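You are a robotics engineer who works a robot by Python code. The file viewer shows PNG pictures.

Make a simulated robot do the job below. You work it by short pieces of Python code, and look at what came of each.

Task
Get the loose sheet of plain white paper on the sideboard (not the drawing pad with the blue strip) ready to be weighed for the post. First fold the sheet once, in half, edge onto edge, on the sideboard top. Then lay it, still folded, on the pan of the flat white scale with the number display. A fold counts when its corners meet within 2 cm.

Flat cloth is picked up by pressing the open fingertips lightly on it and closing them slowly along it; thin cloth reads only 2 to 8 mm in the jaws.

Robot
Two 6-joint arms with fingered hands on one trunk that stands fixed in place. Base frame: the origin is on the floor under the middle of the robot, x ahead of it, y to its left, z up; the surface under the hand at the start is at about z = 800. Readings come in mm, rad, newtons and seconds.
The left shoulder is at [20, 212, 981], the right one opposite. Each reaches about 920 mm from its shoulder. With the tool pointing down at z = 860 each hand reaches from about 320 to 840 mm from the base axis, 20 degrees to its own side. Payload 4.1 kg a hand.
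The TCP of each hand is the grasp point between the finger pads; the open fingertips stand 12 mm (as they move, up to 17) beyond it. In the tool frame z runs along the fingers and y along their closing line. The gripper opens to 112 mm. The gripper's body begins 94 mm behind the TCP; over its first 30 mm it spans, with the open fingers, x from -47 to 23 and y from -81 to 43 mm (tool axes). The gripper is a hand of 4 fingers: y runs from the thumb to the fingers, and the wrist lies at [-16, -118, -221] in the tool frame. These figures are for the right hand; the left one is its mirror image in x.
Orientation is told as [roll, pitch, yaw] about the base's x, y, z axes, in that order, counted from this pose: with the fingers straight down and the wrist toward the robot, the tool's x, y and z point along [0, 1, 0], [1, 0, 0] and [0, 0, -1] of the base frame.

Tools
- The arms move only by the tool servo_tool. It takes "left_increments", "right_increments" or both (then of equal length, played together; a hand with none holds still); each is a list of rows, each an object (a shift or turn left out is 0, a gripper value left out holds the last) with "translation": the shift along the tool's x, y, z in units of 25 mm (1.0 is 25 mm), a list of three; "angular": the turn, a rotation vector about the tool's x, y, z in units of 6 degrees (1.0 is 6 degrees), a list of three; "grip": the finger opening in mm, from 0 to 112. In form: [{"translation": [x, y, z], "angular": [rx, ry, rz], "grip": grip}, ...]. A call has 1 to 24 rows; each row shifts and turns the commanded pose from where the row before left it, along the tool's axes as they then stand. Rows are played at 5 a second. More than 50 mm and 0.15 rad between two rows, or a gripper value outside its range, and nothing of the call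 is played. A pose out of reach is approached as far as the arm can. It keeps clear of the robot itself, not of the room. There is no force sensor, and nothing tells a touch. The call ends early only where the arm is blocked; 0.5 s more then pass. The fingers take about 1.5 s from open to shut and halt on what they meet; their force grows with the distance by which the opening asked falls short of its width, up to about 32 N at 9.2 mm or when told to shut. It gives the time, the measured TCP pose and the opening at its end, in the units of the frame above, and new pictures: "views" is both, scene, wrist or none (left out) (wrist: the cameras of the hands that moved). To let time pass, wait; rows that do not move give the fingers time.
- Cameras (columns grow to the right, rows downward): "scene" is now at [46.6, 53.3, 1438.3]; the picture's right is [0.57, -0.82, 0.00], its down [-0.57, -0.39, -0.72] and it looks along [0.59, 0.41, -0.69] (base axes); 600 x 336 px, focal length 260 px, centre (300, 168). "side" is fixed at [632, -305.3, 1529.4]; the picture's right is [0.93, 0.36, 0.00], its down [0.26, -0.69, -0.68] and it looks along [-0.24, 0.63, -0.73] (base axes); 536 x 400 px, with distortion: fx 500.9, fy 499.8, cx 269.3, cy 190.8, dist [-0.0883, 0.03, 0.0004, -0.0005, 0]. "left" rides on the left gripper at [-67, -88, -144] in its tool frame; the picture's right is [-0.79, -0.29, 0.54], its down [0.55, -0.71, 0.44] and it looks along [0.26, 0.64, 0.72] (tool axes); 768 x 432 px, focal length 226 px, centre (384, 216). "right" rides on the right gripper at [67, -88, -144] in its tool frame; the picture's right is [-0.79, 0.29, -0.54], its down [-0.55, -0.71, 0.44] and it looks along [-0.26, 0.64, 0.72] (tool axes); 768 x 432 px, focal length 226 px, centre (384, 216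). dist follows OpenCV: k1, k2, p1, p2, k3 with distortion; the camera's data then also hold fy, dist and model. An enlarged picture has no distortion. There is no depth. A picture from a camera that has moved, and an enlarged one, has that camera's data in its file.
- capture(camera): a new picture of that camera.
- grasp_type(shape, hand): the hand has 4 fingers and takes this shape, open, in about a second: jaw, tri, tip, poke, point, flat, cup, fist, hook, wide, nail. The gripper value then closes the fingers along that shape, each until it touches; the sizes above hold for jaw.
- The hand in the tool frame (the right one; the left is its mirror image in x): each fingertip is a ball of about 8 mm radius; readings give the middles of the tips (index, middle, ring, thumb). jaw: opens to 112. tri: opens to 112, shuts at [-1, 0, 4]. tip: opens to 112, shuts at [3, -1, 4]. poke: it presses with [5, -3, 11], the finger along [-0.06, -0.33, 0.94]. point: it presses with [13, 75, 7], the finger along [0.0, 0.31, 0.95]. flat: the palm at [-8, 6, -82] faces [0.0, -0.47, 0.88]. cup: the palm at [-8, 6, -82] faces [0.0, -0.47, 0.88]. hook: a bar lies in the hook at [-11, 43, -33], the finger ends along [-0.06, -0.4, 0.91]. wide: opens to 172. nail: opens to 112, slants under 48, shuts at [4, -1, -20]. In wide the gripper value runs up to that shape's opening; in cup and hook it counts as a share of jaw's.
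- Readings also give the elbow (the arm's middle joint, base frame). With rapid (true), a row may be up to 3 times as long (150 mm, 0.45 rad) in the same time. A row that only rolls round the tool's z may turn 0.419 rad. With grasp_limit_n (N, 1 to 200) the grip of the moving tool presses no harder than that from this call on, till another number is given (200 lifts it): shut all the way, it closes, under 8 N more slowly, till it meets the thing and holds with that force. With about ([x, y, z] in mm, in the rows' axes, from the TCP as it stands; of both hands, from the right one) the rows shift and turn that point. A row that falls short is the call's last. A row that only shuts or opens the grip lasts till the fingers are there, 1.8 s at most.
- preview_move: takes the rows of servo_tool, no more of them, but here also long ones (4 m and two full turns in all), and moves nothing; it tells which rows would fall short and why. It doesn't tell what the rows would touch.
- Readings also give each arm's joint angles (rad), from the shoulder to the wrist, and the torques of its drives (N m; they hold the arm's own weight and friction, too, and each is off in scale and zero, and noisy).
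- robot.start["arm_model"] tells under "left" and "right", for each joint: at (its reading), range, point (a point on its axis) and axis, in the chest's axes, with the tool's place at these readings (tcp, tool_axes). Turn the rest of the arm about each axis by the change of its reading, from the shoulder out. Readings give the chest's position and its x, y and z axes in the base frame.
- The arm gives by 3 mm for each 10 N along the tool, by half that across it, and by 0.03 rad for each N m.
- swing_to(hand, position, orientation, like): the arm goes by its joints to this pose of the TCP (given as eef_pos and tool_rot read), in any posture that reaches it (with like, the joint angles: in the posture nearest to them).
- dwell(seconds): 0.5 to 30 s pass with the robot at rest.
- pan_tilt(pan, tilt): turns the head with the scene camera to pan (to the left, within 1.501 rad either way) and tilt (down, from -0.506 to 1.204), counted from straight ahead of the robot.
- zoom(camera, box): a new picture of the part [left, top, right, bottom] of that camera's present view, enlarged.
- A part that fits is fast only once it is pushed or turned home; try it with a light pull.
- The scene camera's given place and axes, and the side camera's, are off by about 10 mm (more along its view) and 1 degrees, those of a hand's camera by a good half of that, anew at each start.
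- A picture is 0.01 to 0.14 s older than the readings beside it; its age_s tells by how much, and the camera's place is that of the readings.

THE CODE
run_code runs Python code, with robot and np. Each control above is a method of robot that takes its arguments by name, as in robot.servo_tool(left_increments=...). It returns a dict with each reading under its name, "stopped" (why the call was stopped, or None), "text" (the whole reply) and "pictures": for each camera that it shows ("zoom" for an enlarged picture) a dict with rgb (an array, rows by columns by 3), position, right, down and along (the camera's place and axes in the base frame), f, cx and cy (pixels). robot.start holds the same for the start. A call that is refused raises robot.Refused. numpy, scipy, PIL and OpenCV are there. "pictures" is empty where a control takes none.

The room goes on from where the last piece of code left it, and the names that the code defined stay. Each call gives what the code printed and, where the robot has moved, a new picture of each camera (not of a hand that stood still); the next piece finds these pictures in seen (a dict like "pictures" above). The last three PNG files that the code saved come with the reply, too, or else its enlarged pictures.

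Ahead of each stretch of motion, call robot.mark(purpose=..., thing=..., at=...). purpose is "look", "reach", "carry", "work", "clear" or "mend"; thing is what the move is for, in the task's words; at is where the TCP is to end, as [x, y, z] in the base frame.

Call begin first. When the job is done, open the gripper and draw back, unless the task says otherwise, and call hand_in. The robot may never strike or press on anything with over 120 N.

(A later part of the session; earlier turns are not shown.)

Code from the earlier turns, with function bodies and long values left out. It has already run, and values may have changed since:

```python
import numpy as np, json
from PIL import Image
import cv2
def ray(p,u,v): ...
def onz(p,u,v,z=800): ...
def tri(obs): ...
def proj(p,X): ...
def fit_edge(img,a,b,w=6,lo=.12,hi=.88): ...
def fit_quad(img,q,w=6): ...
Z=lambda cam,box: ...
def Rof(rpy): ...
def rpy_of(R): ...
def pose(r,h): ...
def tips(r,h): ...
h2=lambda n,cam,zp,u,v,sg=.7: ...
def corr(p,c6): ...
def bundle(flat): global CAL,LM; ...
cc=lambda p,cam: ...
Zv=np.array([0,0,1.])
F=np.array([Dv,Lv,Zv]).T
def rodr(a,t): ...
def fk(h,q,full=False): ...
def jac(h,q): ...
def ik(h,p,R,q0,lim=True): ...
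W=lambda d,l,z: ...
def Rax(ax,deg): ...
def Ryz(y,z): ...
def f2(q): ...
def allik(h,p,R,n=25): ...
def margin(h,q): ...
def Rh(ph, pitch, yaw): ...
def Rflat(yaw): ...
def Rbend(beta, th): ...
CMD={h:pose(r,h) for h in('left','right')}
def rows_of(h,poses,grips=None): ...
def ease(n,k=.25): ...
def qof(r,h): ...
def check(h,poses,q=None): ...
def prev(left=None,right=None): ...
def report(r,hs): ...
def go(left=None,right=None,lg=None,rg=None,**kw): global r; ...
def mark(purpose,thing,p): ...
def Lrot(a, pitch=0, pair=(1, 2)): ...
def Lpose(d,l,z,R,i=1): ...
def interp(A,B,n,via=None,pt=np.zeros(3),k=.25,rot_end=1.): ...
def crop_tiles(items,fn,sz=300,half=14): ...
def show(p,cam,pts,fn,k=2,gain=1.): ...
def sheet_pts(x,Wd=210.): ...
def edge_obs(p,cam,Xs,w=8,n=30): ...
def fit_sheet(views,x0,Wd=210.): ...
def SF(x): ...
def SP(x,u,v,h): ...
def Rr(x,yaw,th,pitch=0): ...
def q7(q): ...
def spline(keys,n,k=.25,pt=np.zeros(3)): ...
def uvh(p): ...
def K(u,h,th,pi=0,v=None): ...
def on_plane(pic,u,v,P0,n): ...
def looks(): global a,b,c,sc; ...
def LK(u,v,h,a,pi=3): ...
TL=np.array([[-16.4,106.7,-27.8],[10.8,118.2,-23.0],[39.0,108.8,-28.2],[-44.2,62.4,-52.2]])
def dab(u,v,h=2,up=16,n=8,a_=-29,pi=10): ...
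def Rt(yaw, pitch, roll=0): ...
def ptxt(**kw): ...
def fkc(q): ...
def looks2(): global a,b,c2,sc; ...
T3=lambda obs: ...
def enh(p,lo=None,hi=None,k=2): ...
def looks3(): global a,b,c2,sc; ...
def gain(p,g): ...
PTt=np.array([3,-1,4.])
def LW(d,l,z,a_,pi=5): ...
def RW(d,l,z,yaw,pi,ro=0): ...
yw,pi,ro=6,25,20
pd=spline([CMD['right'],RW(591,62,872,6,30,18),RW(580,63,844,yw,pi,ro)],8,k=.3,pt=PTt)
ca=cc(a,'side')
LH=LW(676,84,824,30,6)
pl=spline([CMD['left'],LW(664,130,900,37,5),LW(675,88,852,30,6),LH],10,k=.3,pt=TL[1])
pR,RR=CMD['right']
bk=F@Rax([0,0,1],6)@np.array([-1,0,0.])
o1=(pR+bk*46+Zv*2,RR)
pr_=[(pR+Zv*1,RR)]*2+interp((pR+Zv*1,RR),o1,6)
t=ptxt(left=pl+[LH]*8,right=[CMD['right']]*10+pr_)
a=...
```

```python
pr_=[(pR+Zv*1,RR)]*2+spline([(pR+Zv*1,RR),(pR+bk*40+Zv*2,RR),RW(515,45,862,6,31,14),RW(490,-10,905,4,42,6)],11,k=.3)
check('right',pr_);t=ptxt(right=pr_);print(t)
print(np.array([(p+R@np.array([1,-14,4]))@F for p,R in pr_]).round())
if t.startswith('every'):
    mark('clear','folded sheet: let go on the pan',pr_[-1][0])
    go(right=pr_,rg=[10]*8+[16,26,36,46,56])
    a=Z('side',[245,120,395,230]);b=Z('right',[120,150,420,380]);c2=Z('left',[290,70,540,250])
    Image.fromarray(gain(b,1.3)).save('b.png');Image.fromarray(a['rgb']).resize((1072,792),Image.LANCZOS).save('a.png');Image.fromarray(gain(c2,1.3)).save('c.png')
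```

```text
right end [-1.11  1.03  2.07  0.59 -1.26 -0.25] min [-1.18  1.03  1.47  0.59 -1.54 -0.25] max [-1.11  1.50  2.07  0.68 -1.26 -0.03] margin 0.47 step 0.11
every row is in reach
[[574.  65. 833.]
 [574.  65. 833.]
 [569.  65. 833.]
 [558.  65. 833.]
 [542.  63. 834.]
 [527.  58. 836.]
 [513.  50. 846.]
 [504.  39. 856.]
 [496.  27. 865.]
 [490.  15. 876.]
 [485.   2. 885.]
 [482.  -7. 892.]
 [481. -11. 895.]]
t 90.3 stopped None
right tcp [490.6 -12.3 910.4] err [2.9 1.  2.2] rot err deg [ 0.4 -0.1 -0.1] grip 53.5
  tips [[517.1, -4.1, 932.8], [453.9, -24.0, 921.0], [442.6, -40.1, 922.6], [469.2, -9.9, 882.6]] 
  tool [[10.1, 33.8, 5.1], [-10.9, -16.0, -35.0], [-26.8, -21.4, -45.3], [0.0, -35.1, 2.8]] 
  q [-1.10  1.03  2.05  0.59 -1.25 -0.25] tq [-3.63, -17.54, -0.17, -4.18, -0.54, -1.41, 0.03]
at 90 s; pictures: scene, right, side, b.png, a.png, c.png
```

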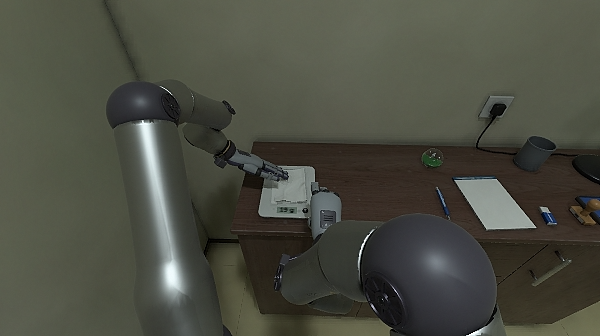

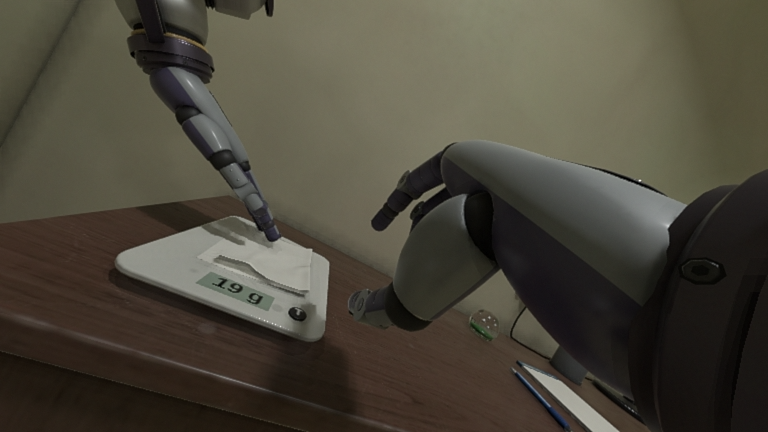

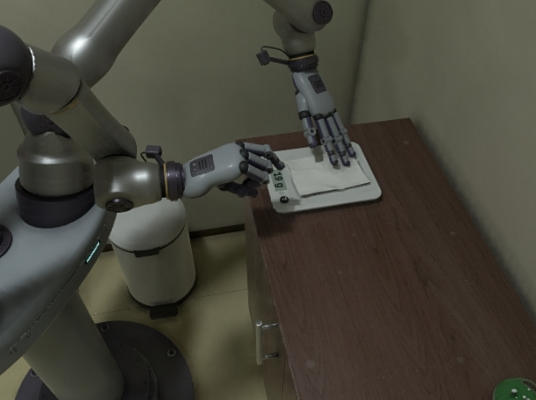

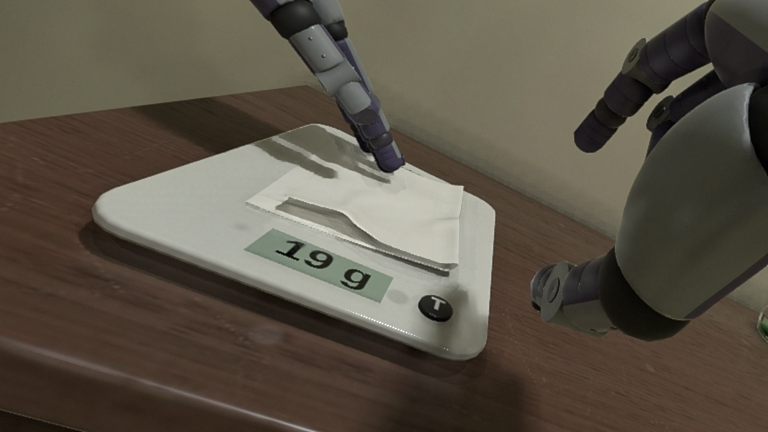

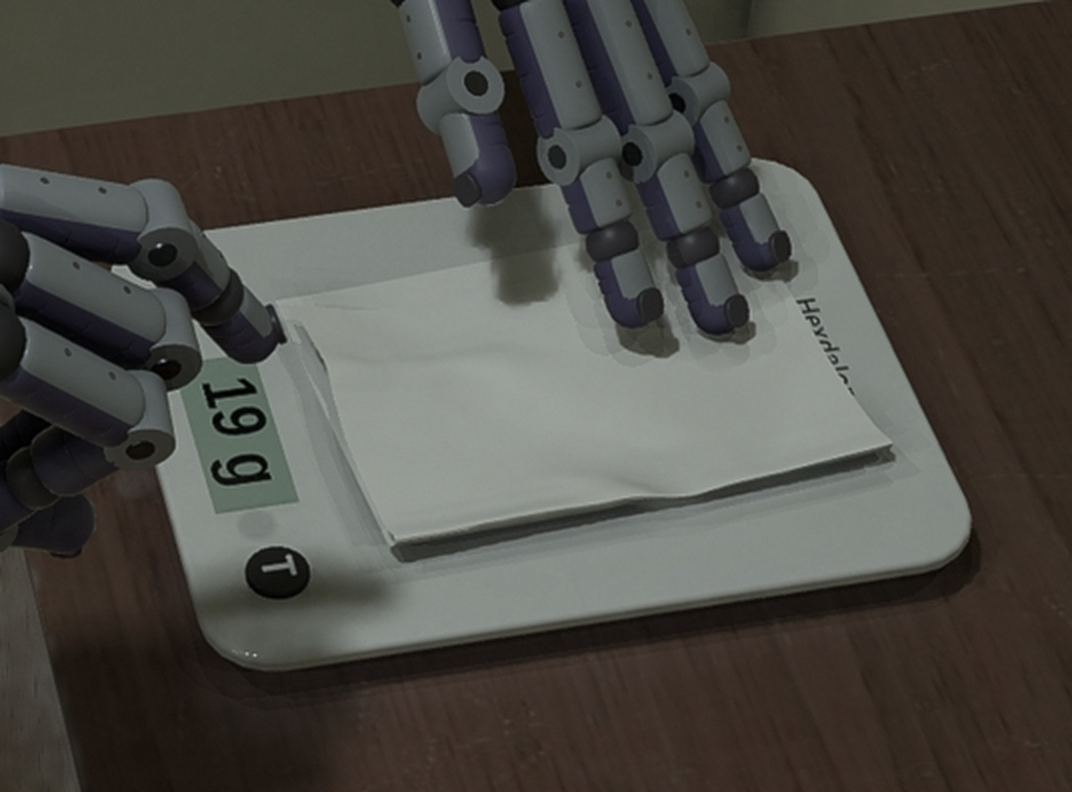

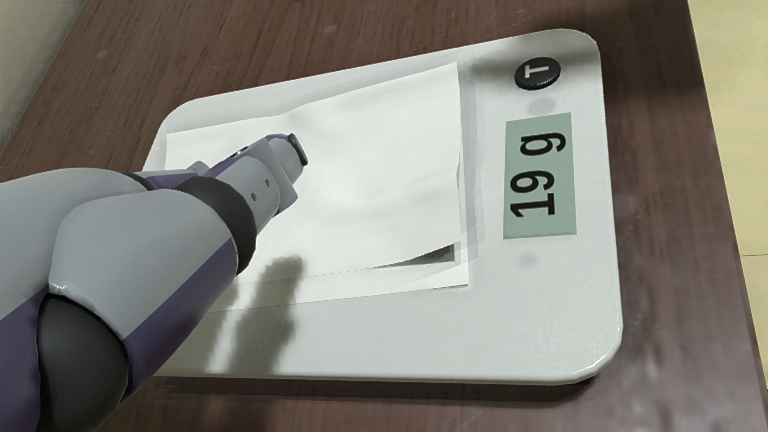

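```python
pL,RL=CMD['left']
pl=spline([CMD['left'],(pL+Zv*22,RL),LW(668,120,890,35,5)],7,k=.3,pt=TL[1]);t=ptxt(left=pl);print(t)
if t.startswith('every'):
    mark('clear','folded sheet: let go on the pan',pl[-1][0])
    go(left=pl)
    a=Z('side',[270,135,385,215]);b=Z('right',[185,215,325,315]);c2=Z('left',[320,100,500,250]);sc=Z('scene',[258,160,320,212])
    Image.fromarray(np.vstack([gain(b,1.2),gain(c2,1.15)])).resize((1536,1728),Image.BICUBIC).save('b.png');Image.fromarray(gain(a,1.3)).resize((1072,792),Image.LANCZOS).save('a.png');Image.fromarray(gain(sc,1.2)).resize((1200,672),Image.LANCZOS).save('c.png')
```

```text
every row is in reach
t 92.0 stopped None
left tcp [587.9 208.1 882.9] err [ 1. -1.  3.] rot err deg [ 0.  -0.2 -0.1] grip 0.0
  tips [[641.8, 112.9, 904.5], [668.8, 118.6, 893.4], [688.1, 142.2, 894.4], [599.7, 134.4, 937.7]] 
  tool [[-16.4, 106.7, -27.8], [10.6, 118.4, -23.1], [39.2, 110.0, -29.4], [-44.2, 62.4, -52.2]] 
  q [ 0.68  0.34  1.61  0.40  0.91 -1.28] tq [-3.36, -16.75, 0.79, -5.03, 0.12, 0.16, 0.09]
at 92 s; pictures: scene, left, side, b.png, a.png, c.png
```

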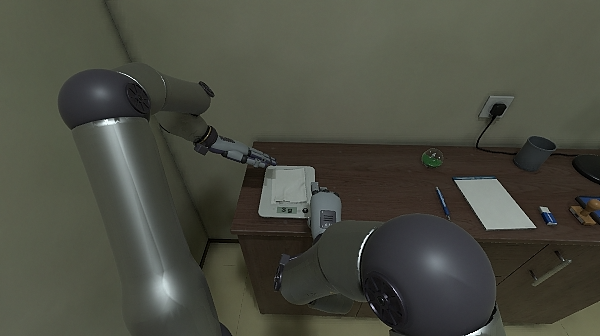

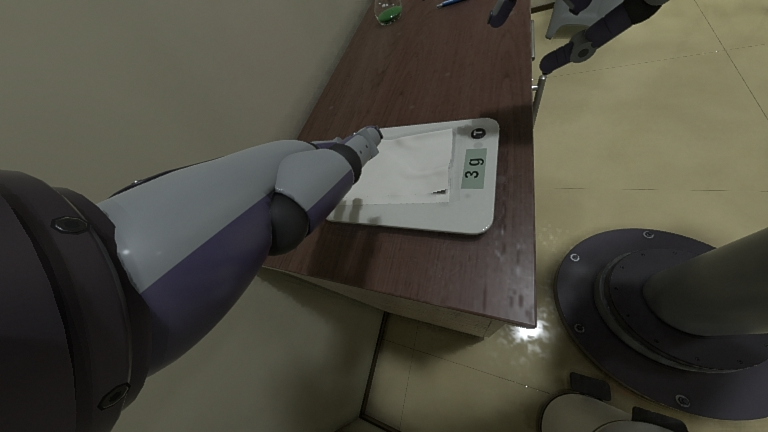

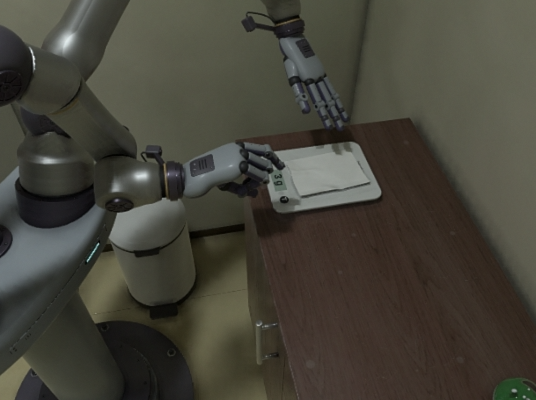

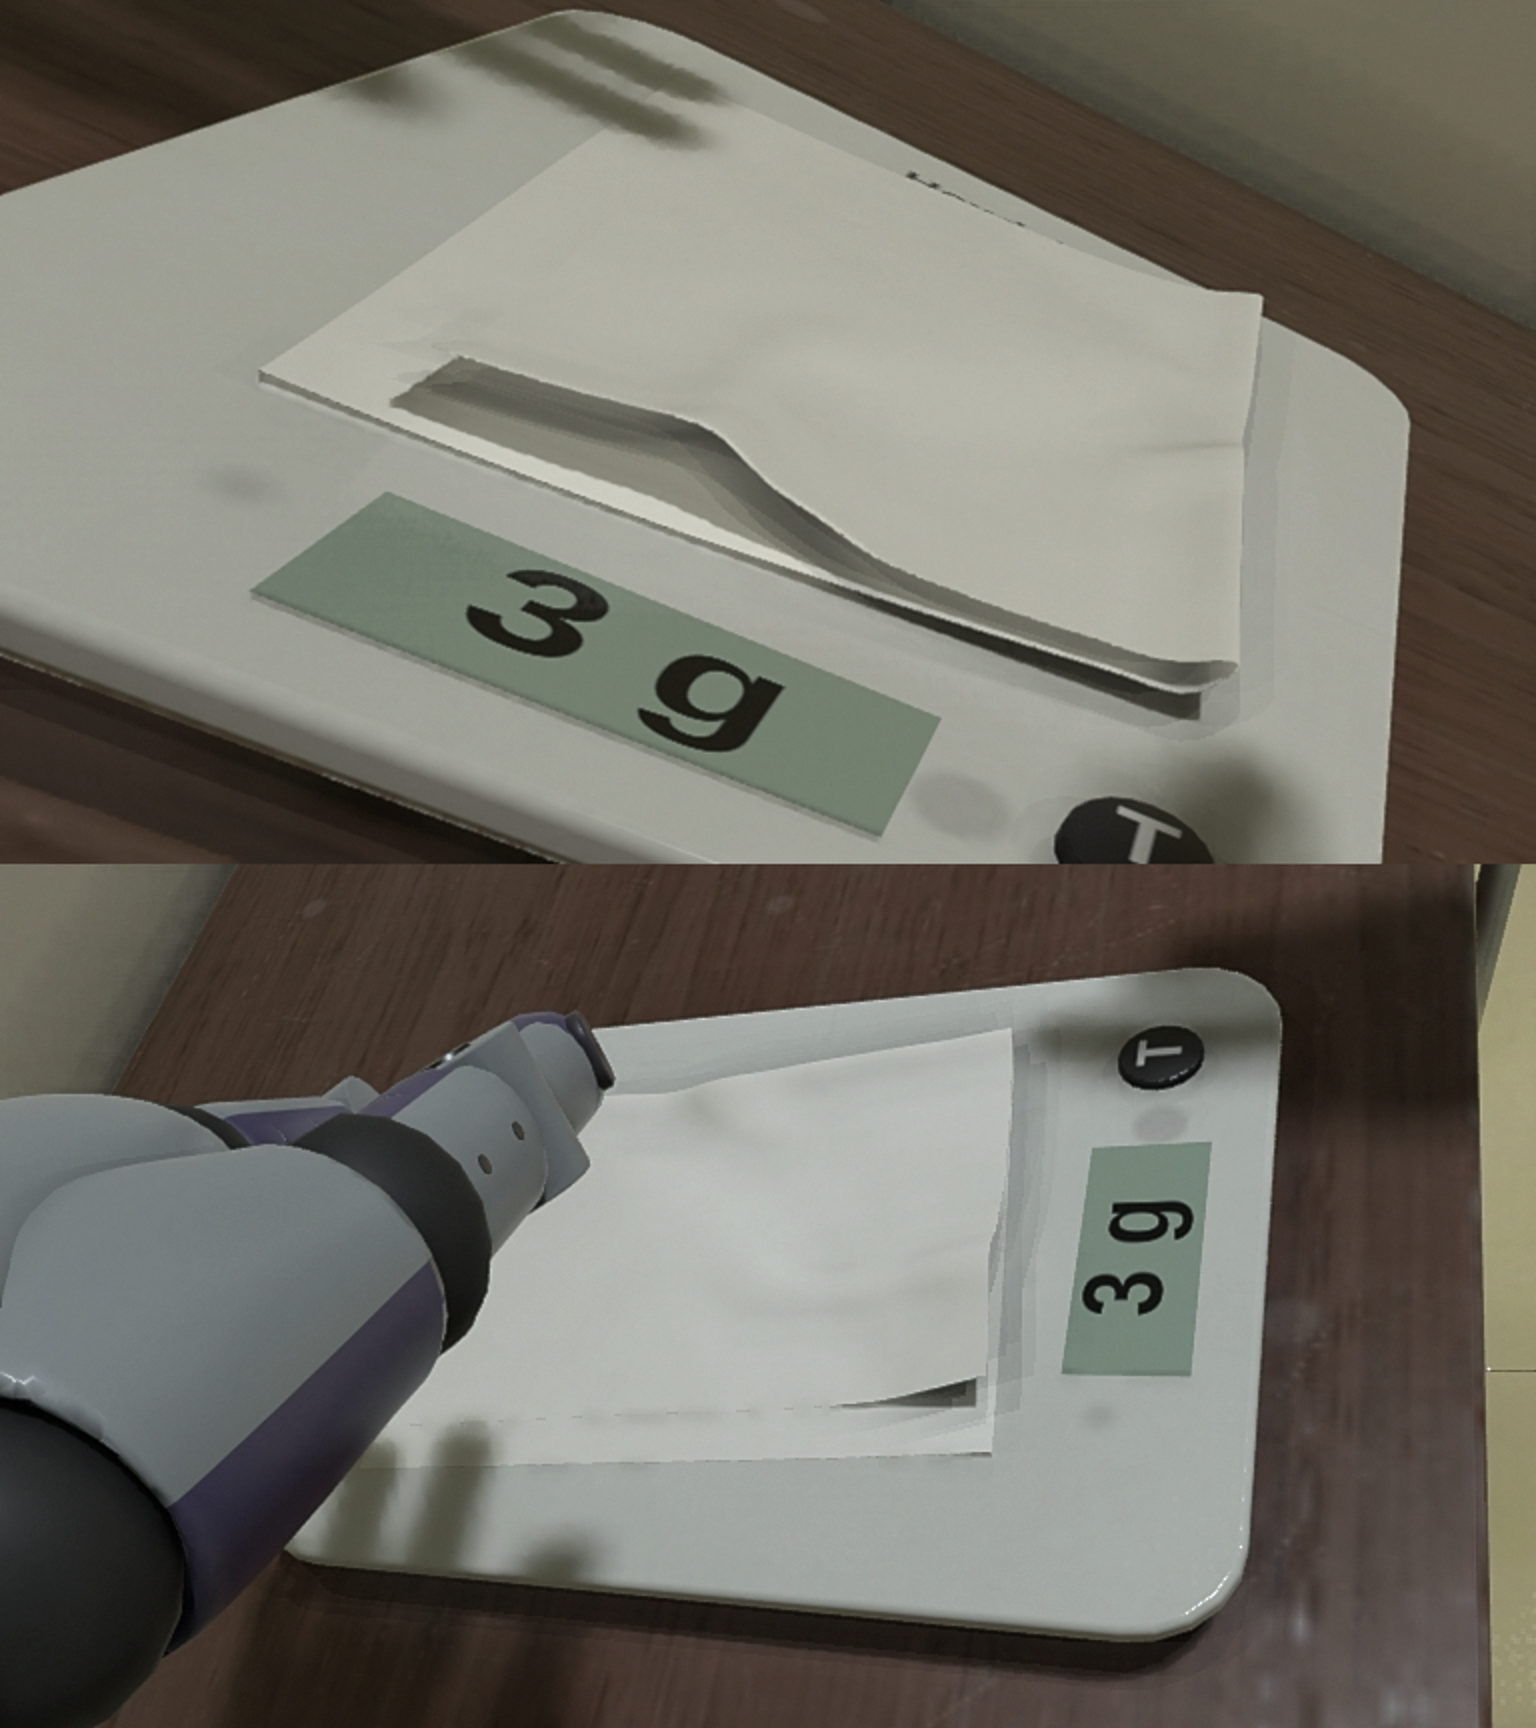

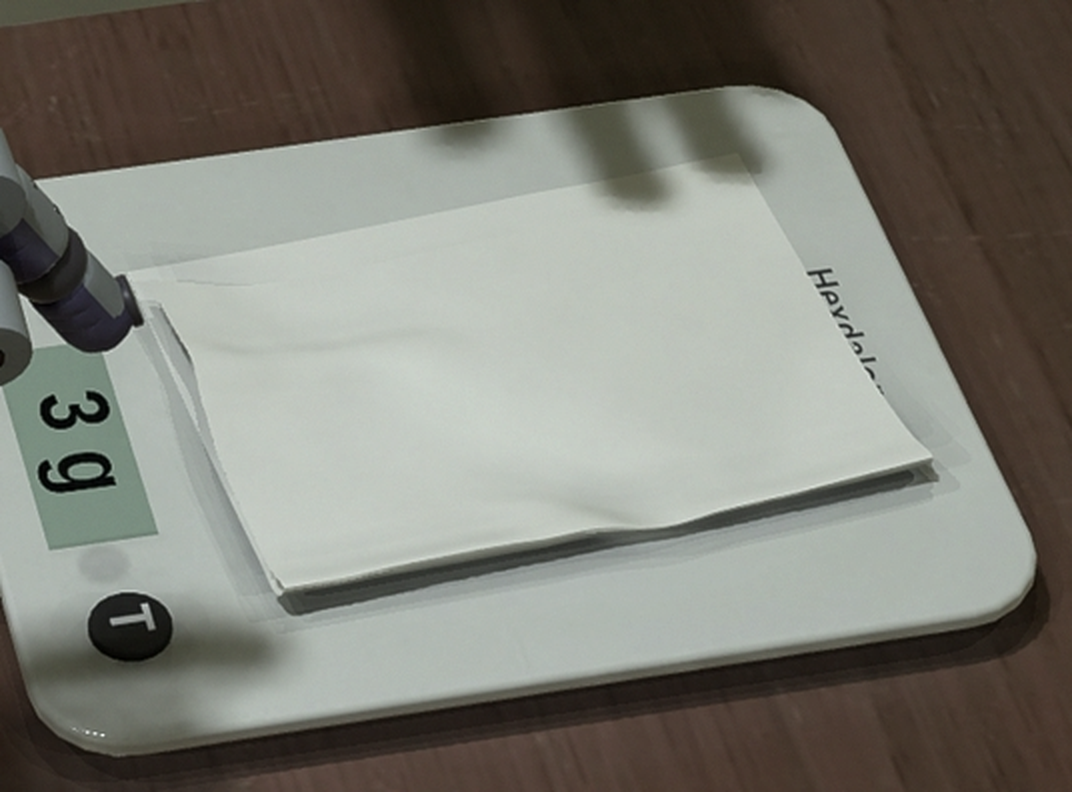

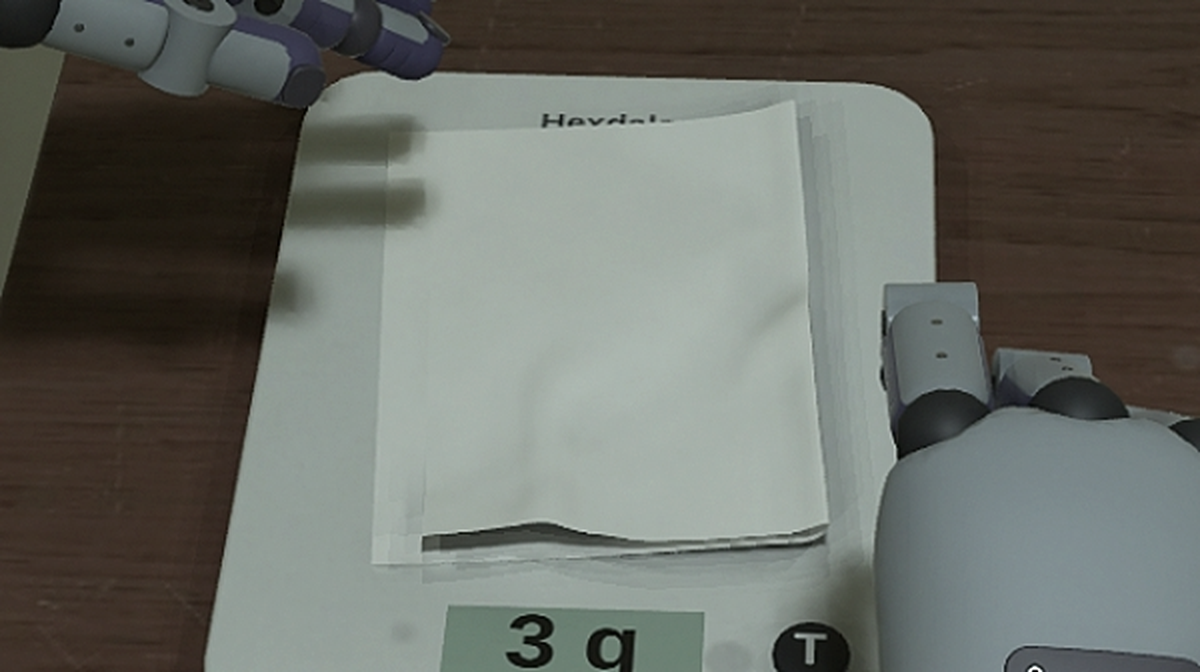

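```python
cb=cc(b,'right');cl2=cc(c2,'left');ca=cc(a,'side');cs=cc(sc,'scene')
B0,e0=tri([(cb,259/2,372/2),(cl2,992/2,(1451-864)/2),(cs,372/2,563/2)])
B1,e1=tri([(cb,460/2,355/2),(cl2,986/2,(1375-864)/2),(cs,421/2,536/2),(ca,160/2,304/2)])
print(B0@F,e0,B1@F,e1,'near gap',np.linalg.norm(B1-B0))
print('offset mid/far',[onz(cl2,u/2,(v-864)/2,819)@F for u,v in[(440,1423),(440,1466)]])
print('outline',[onz(ca,u/2,v/2,z_)@F for u,v,z_ in[(738,153,818.5),(932,461,826),(284,588,826)]])
pf=Z('side',[330,140,370,172]);pg=Z('right',[232,212,272,240])
def enh2(p):
    g=cv2.GaussianBlur(p['rgb'].astype(np.float32).mean(2),(0,0),1.3);hp=g-cv2.GaussianBlur(g,(0,0),9)
    return Image.fromarray(np.clip(128+hp*30,0,255).astype('uint8')).resize((g.shape[1]*2,g.shape[0]*2),Image.BICUBIC)
enh2(pf).save('a.png');enh2(pg).save('b.png')
```

```text
[555.3 117.9 818.7] [0.6, 0.7, 0.4] [558.9 103.7 824.6] [2.9, 1.7, 2.2, 2.8] near gap 15.80350691146001
offset mid/far [array([683.3, 117.2, 819. ]), array([679.1, 128.9, 819. ])]
outline [array([702.6, 128.3, 818.5]), array([710. ,  19.8, 826. ]), array([564.5,  11.3, 826. ])]
at 92 s; pictures: a.png, b.png
```

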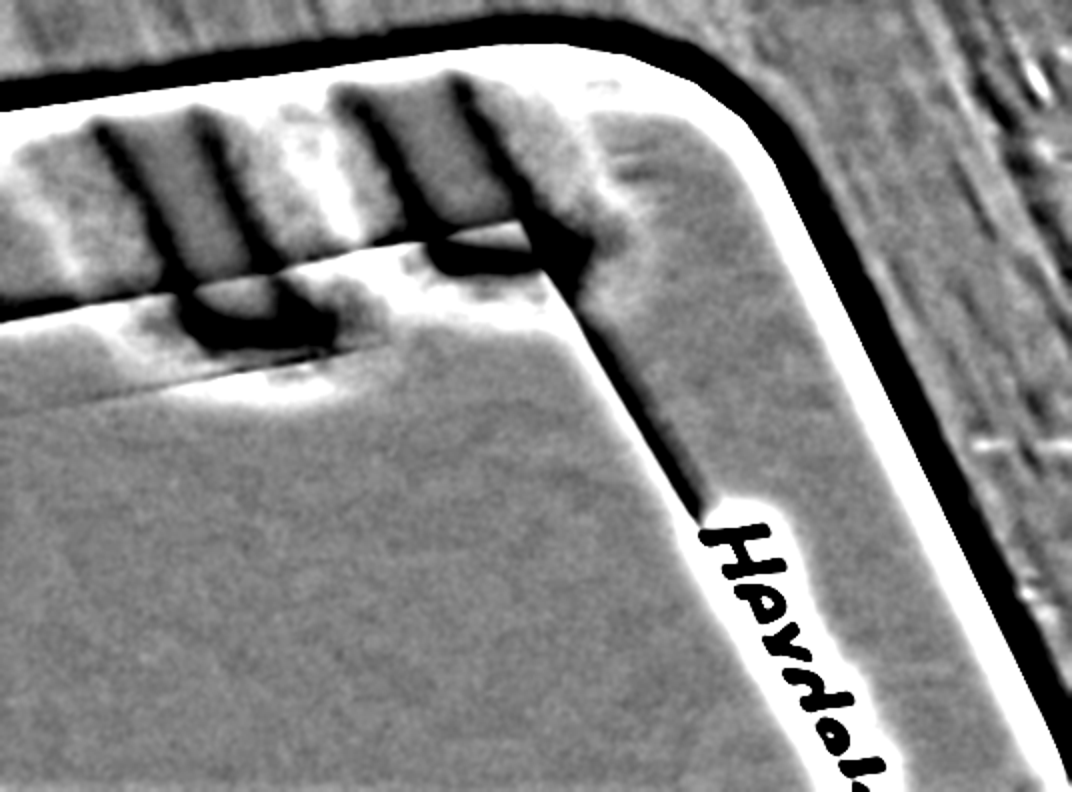

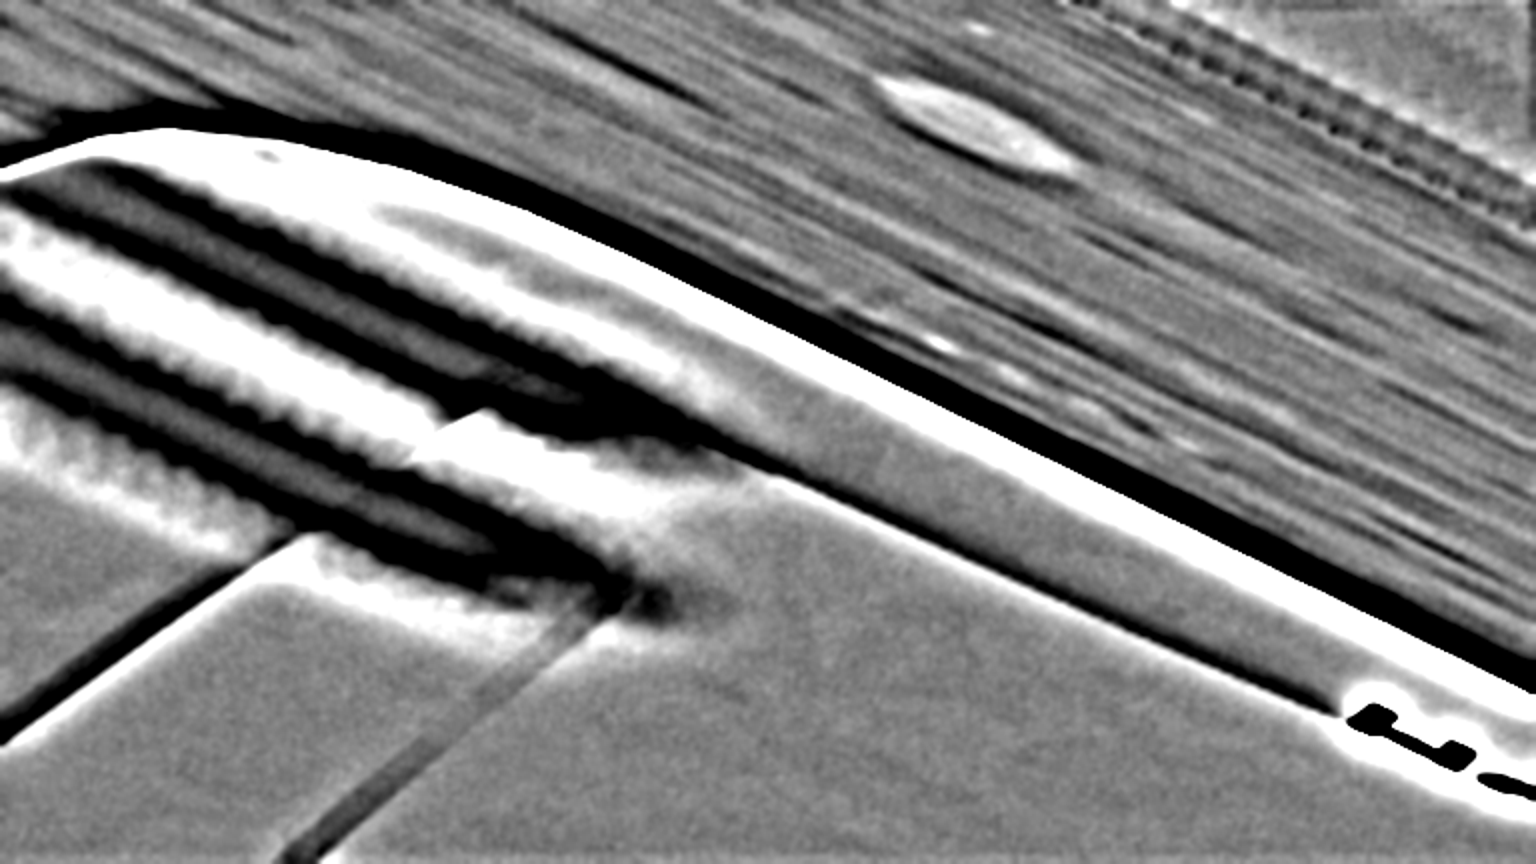

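```python
b1=Z('right',[192,245,242,277]);l1=Z('left',[425,178,470,212]);s1=Z('scene',[262,192,292,210])
def st(p,lo,hi): return np.clip((p['rgb'].astype(float)-lo)*255/(hi-lo),0,255).astype('uint8')
Image.fromarray(st(b1,60,175)).save('a.png');Image.fromarray(st(l1,90,200)).save('b.png');Image.fromarray(st(s1,70,165)).save('c.png')
print(tri([(cl2,986/2,(1375-864)/2),(cs,421/2,536/2)])[0]@F)
```

```text
[557.2 105.8 826.4]
at 92 s; pictures: a.png, b.png, c.png
```

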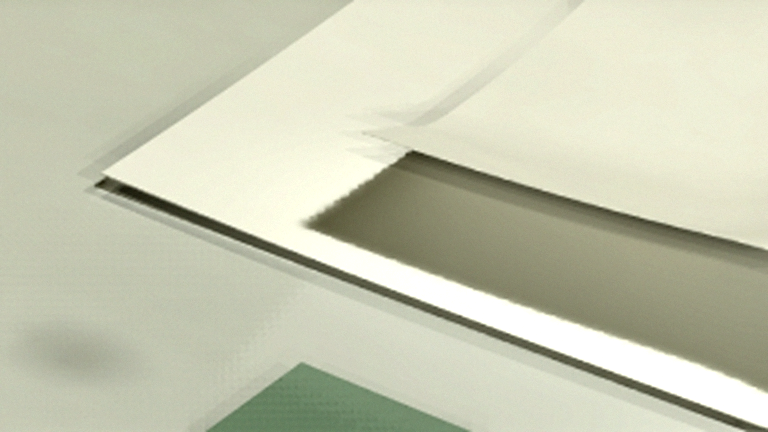

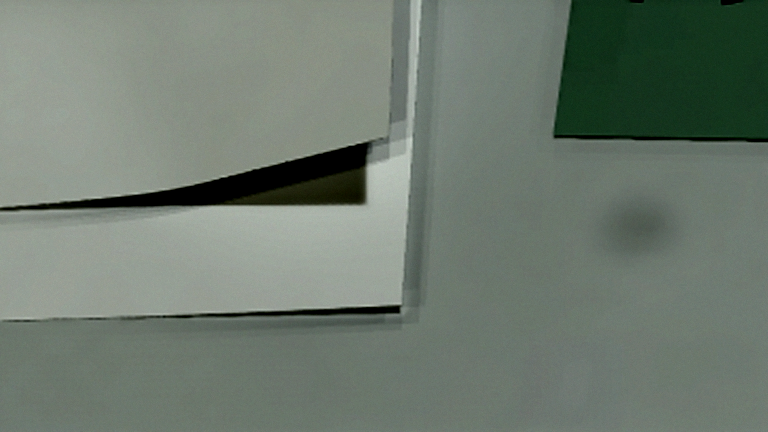

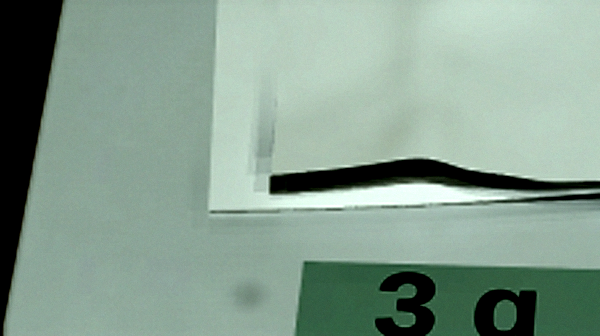

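```python
B1,e1=tri([(cc(b1,'right'),361,132),(cc(l1,'left'),388,137),(cc(s1,'scene'),270,176)])
B0,e0=tri([(cc(b1,'right'),104,175),(cc(l1,'left'),401,305),(cc(s1,'scene'),208,210)])
gap=np.linalg.norm(B1-B0);print(B0@F,e0,B1@F,e1,gap)
pl=interp(CMD['left'],LW(625,245,965,52,3),9,pt=TL[1])
pr_=interp(CMD['right'],RW(465,-130,975,0,55,0),9)
check('left',pl);check('right',pr_);t=ptxt(left=pl,right=pr_);print(t)
if gap<17.5 and t.startswith('every'):
    mark('clear','hands away from the scale',pr_[-1][0])
    go(left=pl,right=pr_,rg=[66,76,86,96,106,112,112,112,112])
    a=Z('side',[250,125,400,230]);sc=Z('scene',[250,155,330,225])
```

```text
[555.3 118.  818.7] [0.8, 0.7, 0.4] [557.  106.  827.5] [0.8, 0.7, 0.5] 15.004536206572388
left end [ 0.95  0.07  1.71  0.49  0.98 -1.27] min [ 0.69  0.07  1.62  0.41  0.90 -1.28] max [ 0.95  0.33  1.71  0.49  0.98 -1.27] margin 0.85 step 0.04
right end [-0.89  0.59  2.13  0.62 -0.72 -0.60] min [-1.10  0.59  2.08  0.57 -1.24 -0.60] max [-0.89  1.01  2.15  0.62 -0.72 -0.26] margin 0.41 step 0.08
every row is in reach
t 94.1 stopped None
left tcp [522.2 305.6 950.5] err [ 0.3 -0.7 -0.2] rot err deg [ 0.1 -0.1  0.1] grip 0.0
  tips [[600.9, 230.8, 975.5], [625.4, 244.1, 965.0], [636.8, 272.3, 966.1], [553.3, 239.3, 1007.0]] 
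  tool [[-16.4, 106.7, -27.8], [10.6, 118.4, -23.1], [39.2, 110.0, -29.4], [-44.2, 62.4, -52.2]] 
  q [ 0.94  0.07  1.72  0.49  0.98 -1.27] tq [-1.61, -13.65, 0.72, -5.11, 0.16, 0.09, 0.1]
right tcp [ 467.4 -130.7  978.6] err [ 3.9  2.3 -0.3] rot err deg [ 0.1  0.  -0. ] grip 104.1
  tips [[520.7, -119.0, 1010.9], [434.2, -141.6, 998.1], [423.9, -157.5, 1003.4], [415.1, -131.3, 939.9]] 
  tool [[11.7, 62.2, 4.1], [-10.9, -16.0, -35.0], [-26.8, -21.4, -45.3], [-0.8, -65.0, 1.8]] 
  q [-0.89  0.60  2.12  0.62 -0.72 -0.60] tq [-2.65, -13.08, -0.01, -6.68, -0.95, -1.14, 0.02]
at 94 s; pictures: scene, right, left, side, 409_zoom.png, 410_zoom.png
```

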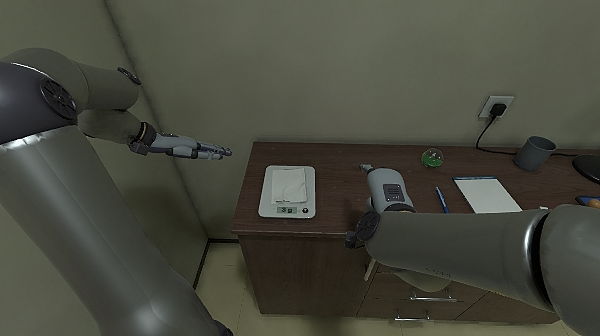

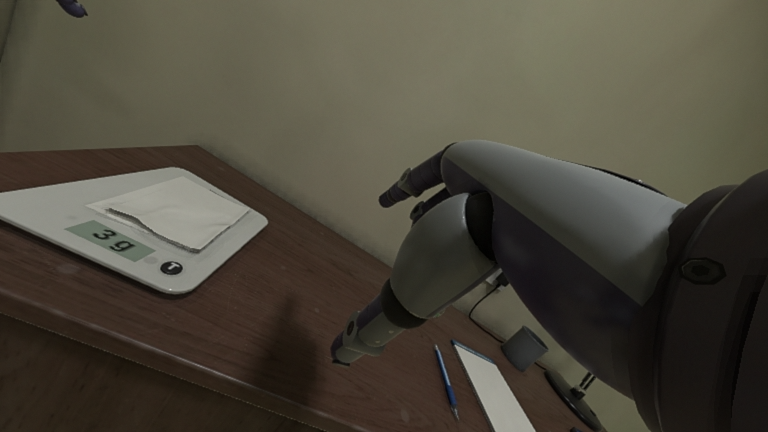

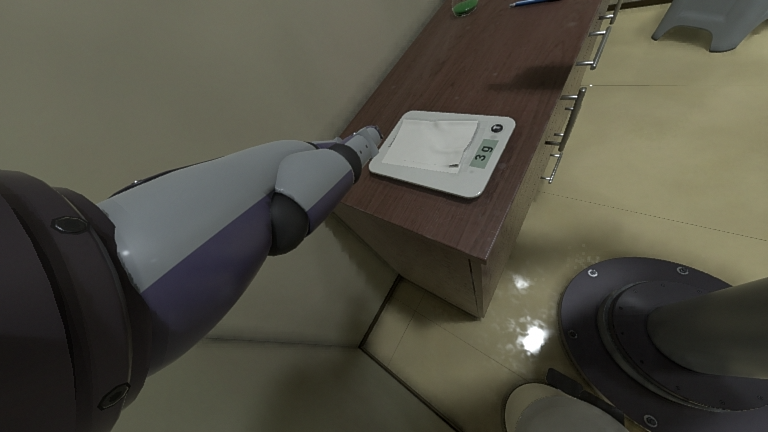

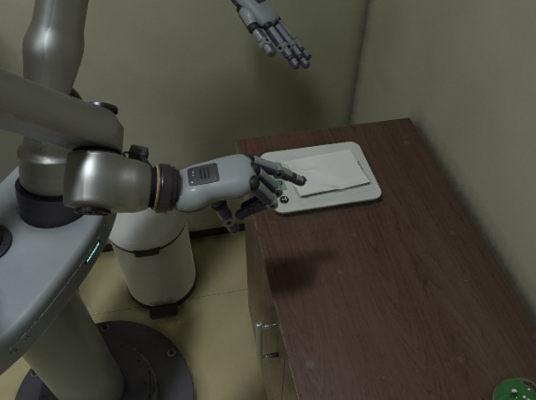

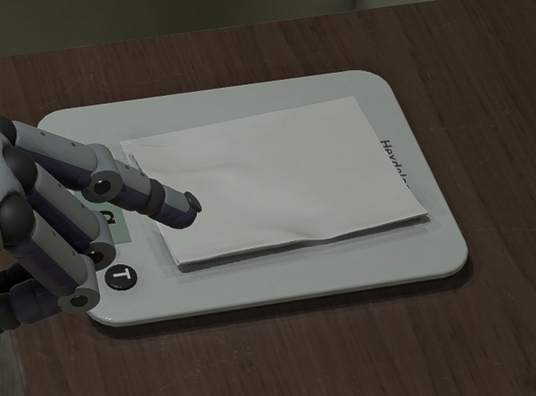

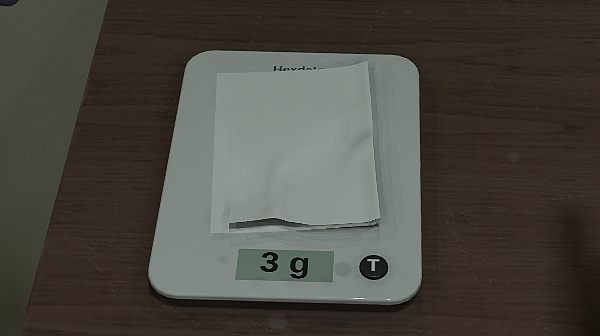

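```python
before=Z('scene',[262,192,292,210]);rb=Z('right',[78,180,148,230])
r=robot.dwell(seconds=5)
after=Z('scene',[262,192,292,210]);ra=Z('right',[78,180,148,230])
Image.fromarray(np.vstack([st(before,70,165),st(after,70,165)])).save('a.png');Image.fromarray(np.vstack([st(rb,60,175),st(ra,60,175)])).save('b.png')
print(r['t'],r['right_grip_width'])
```

```text
101.8 104.1
at 102 s; pictures: scene, side, a.png, b.png
```

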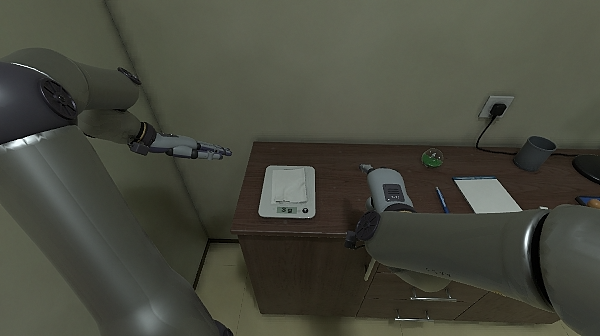

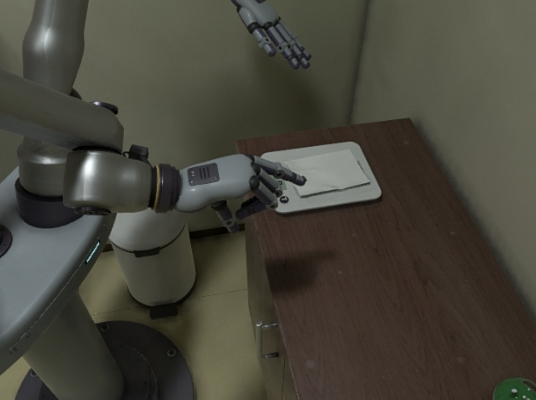

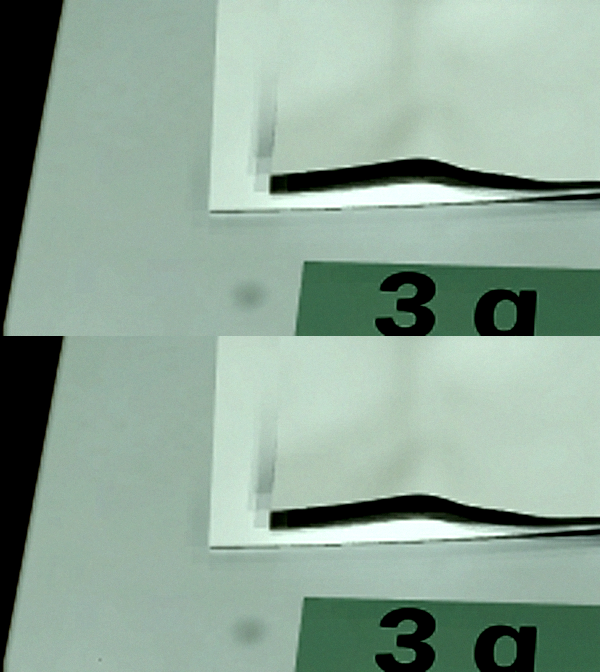

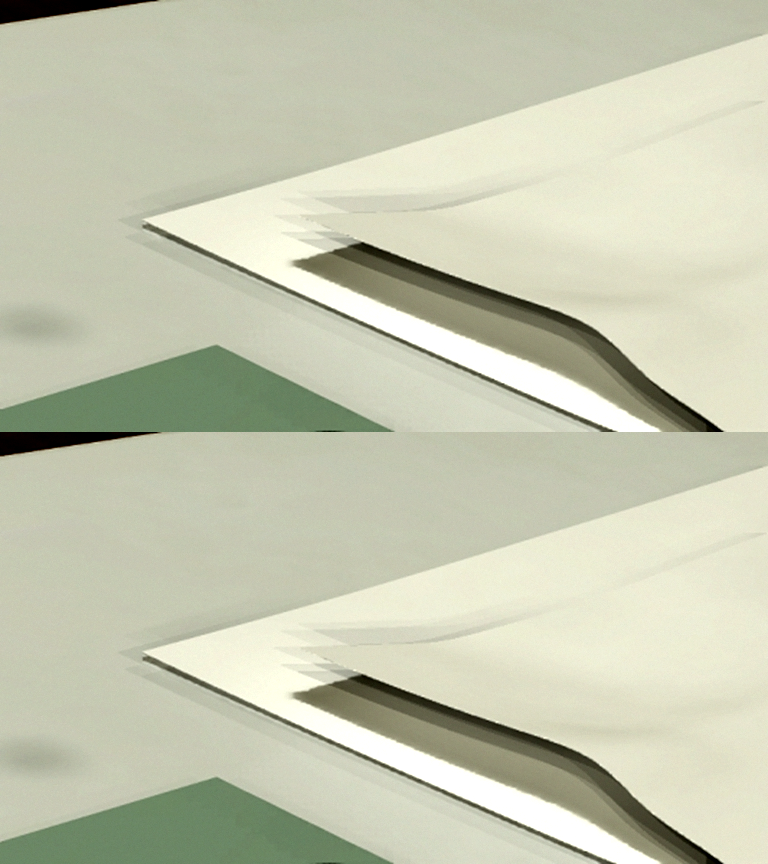

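Request:
hand_in()

```text
Handed in.
```

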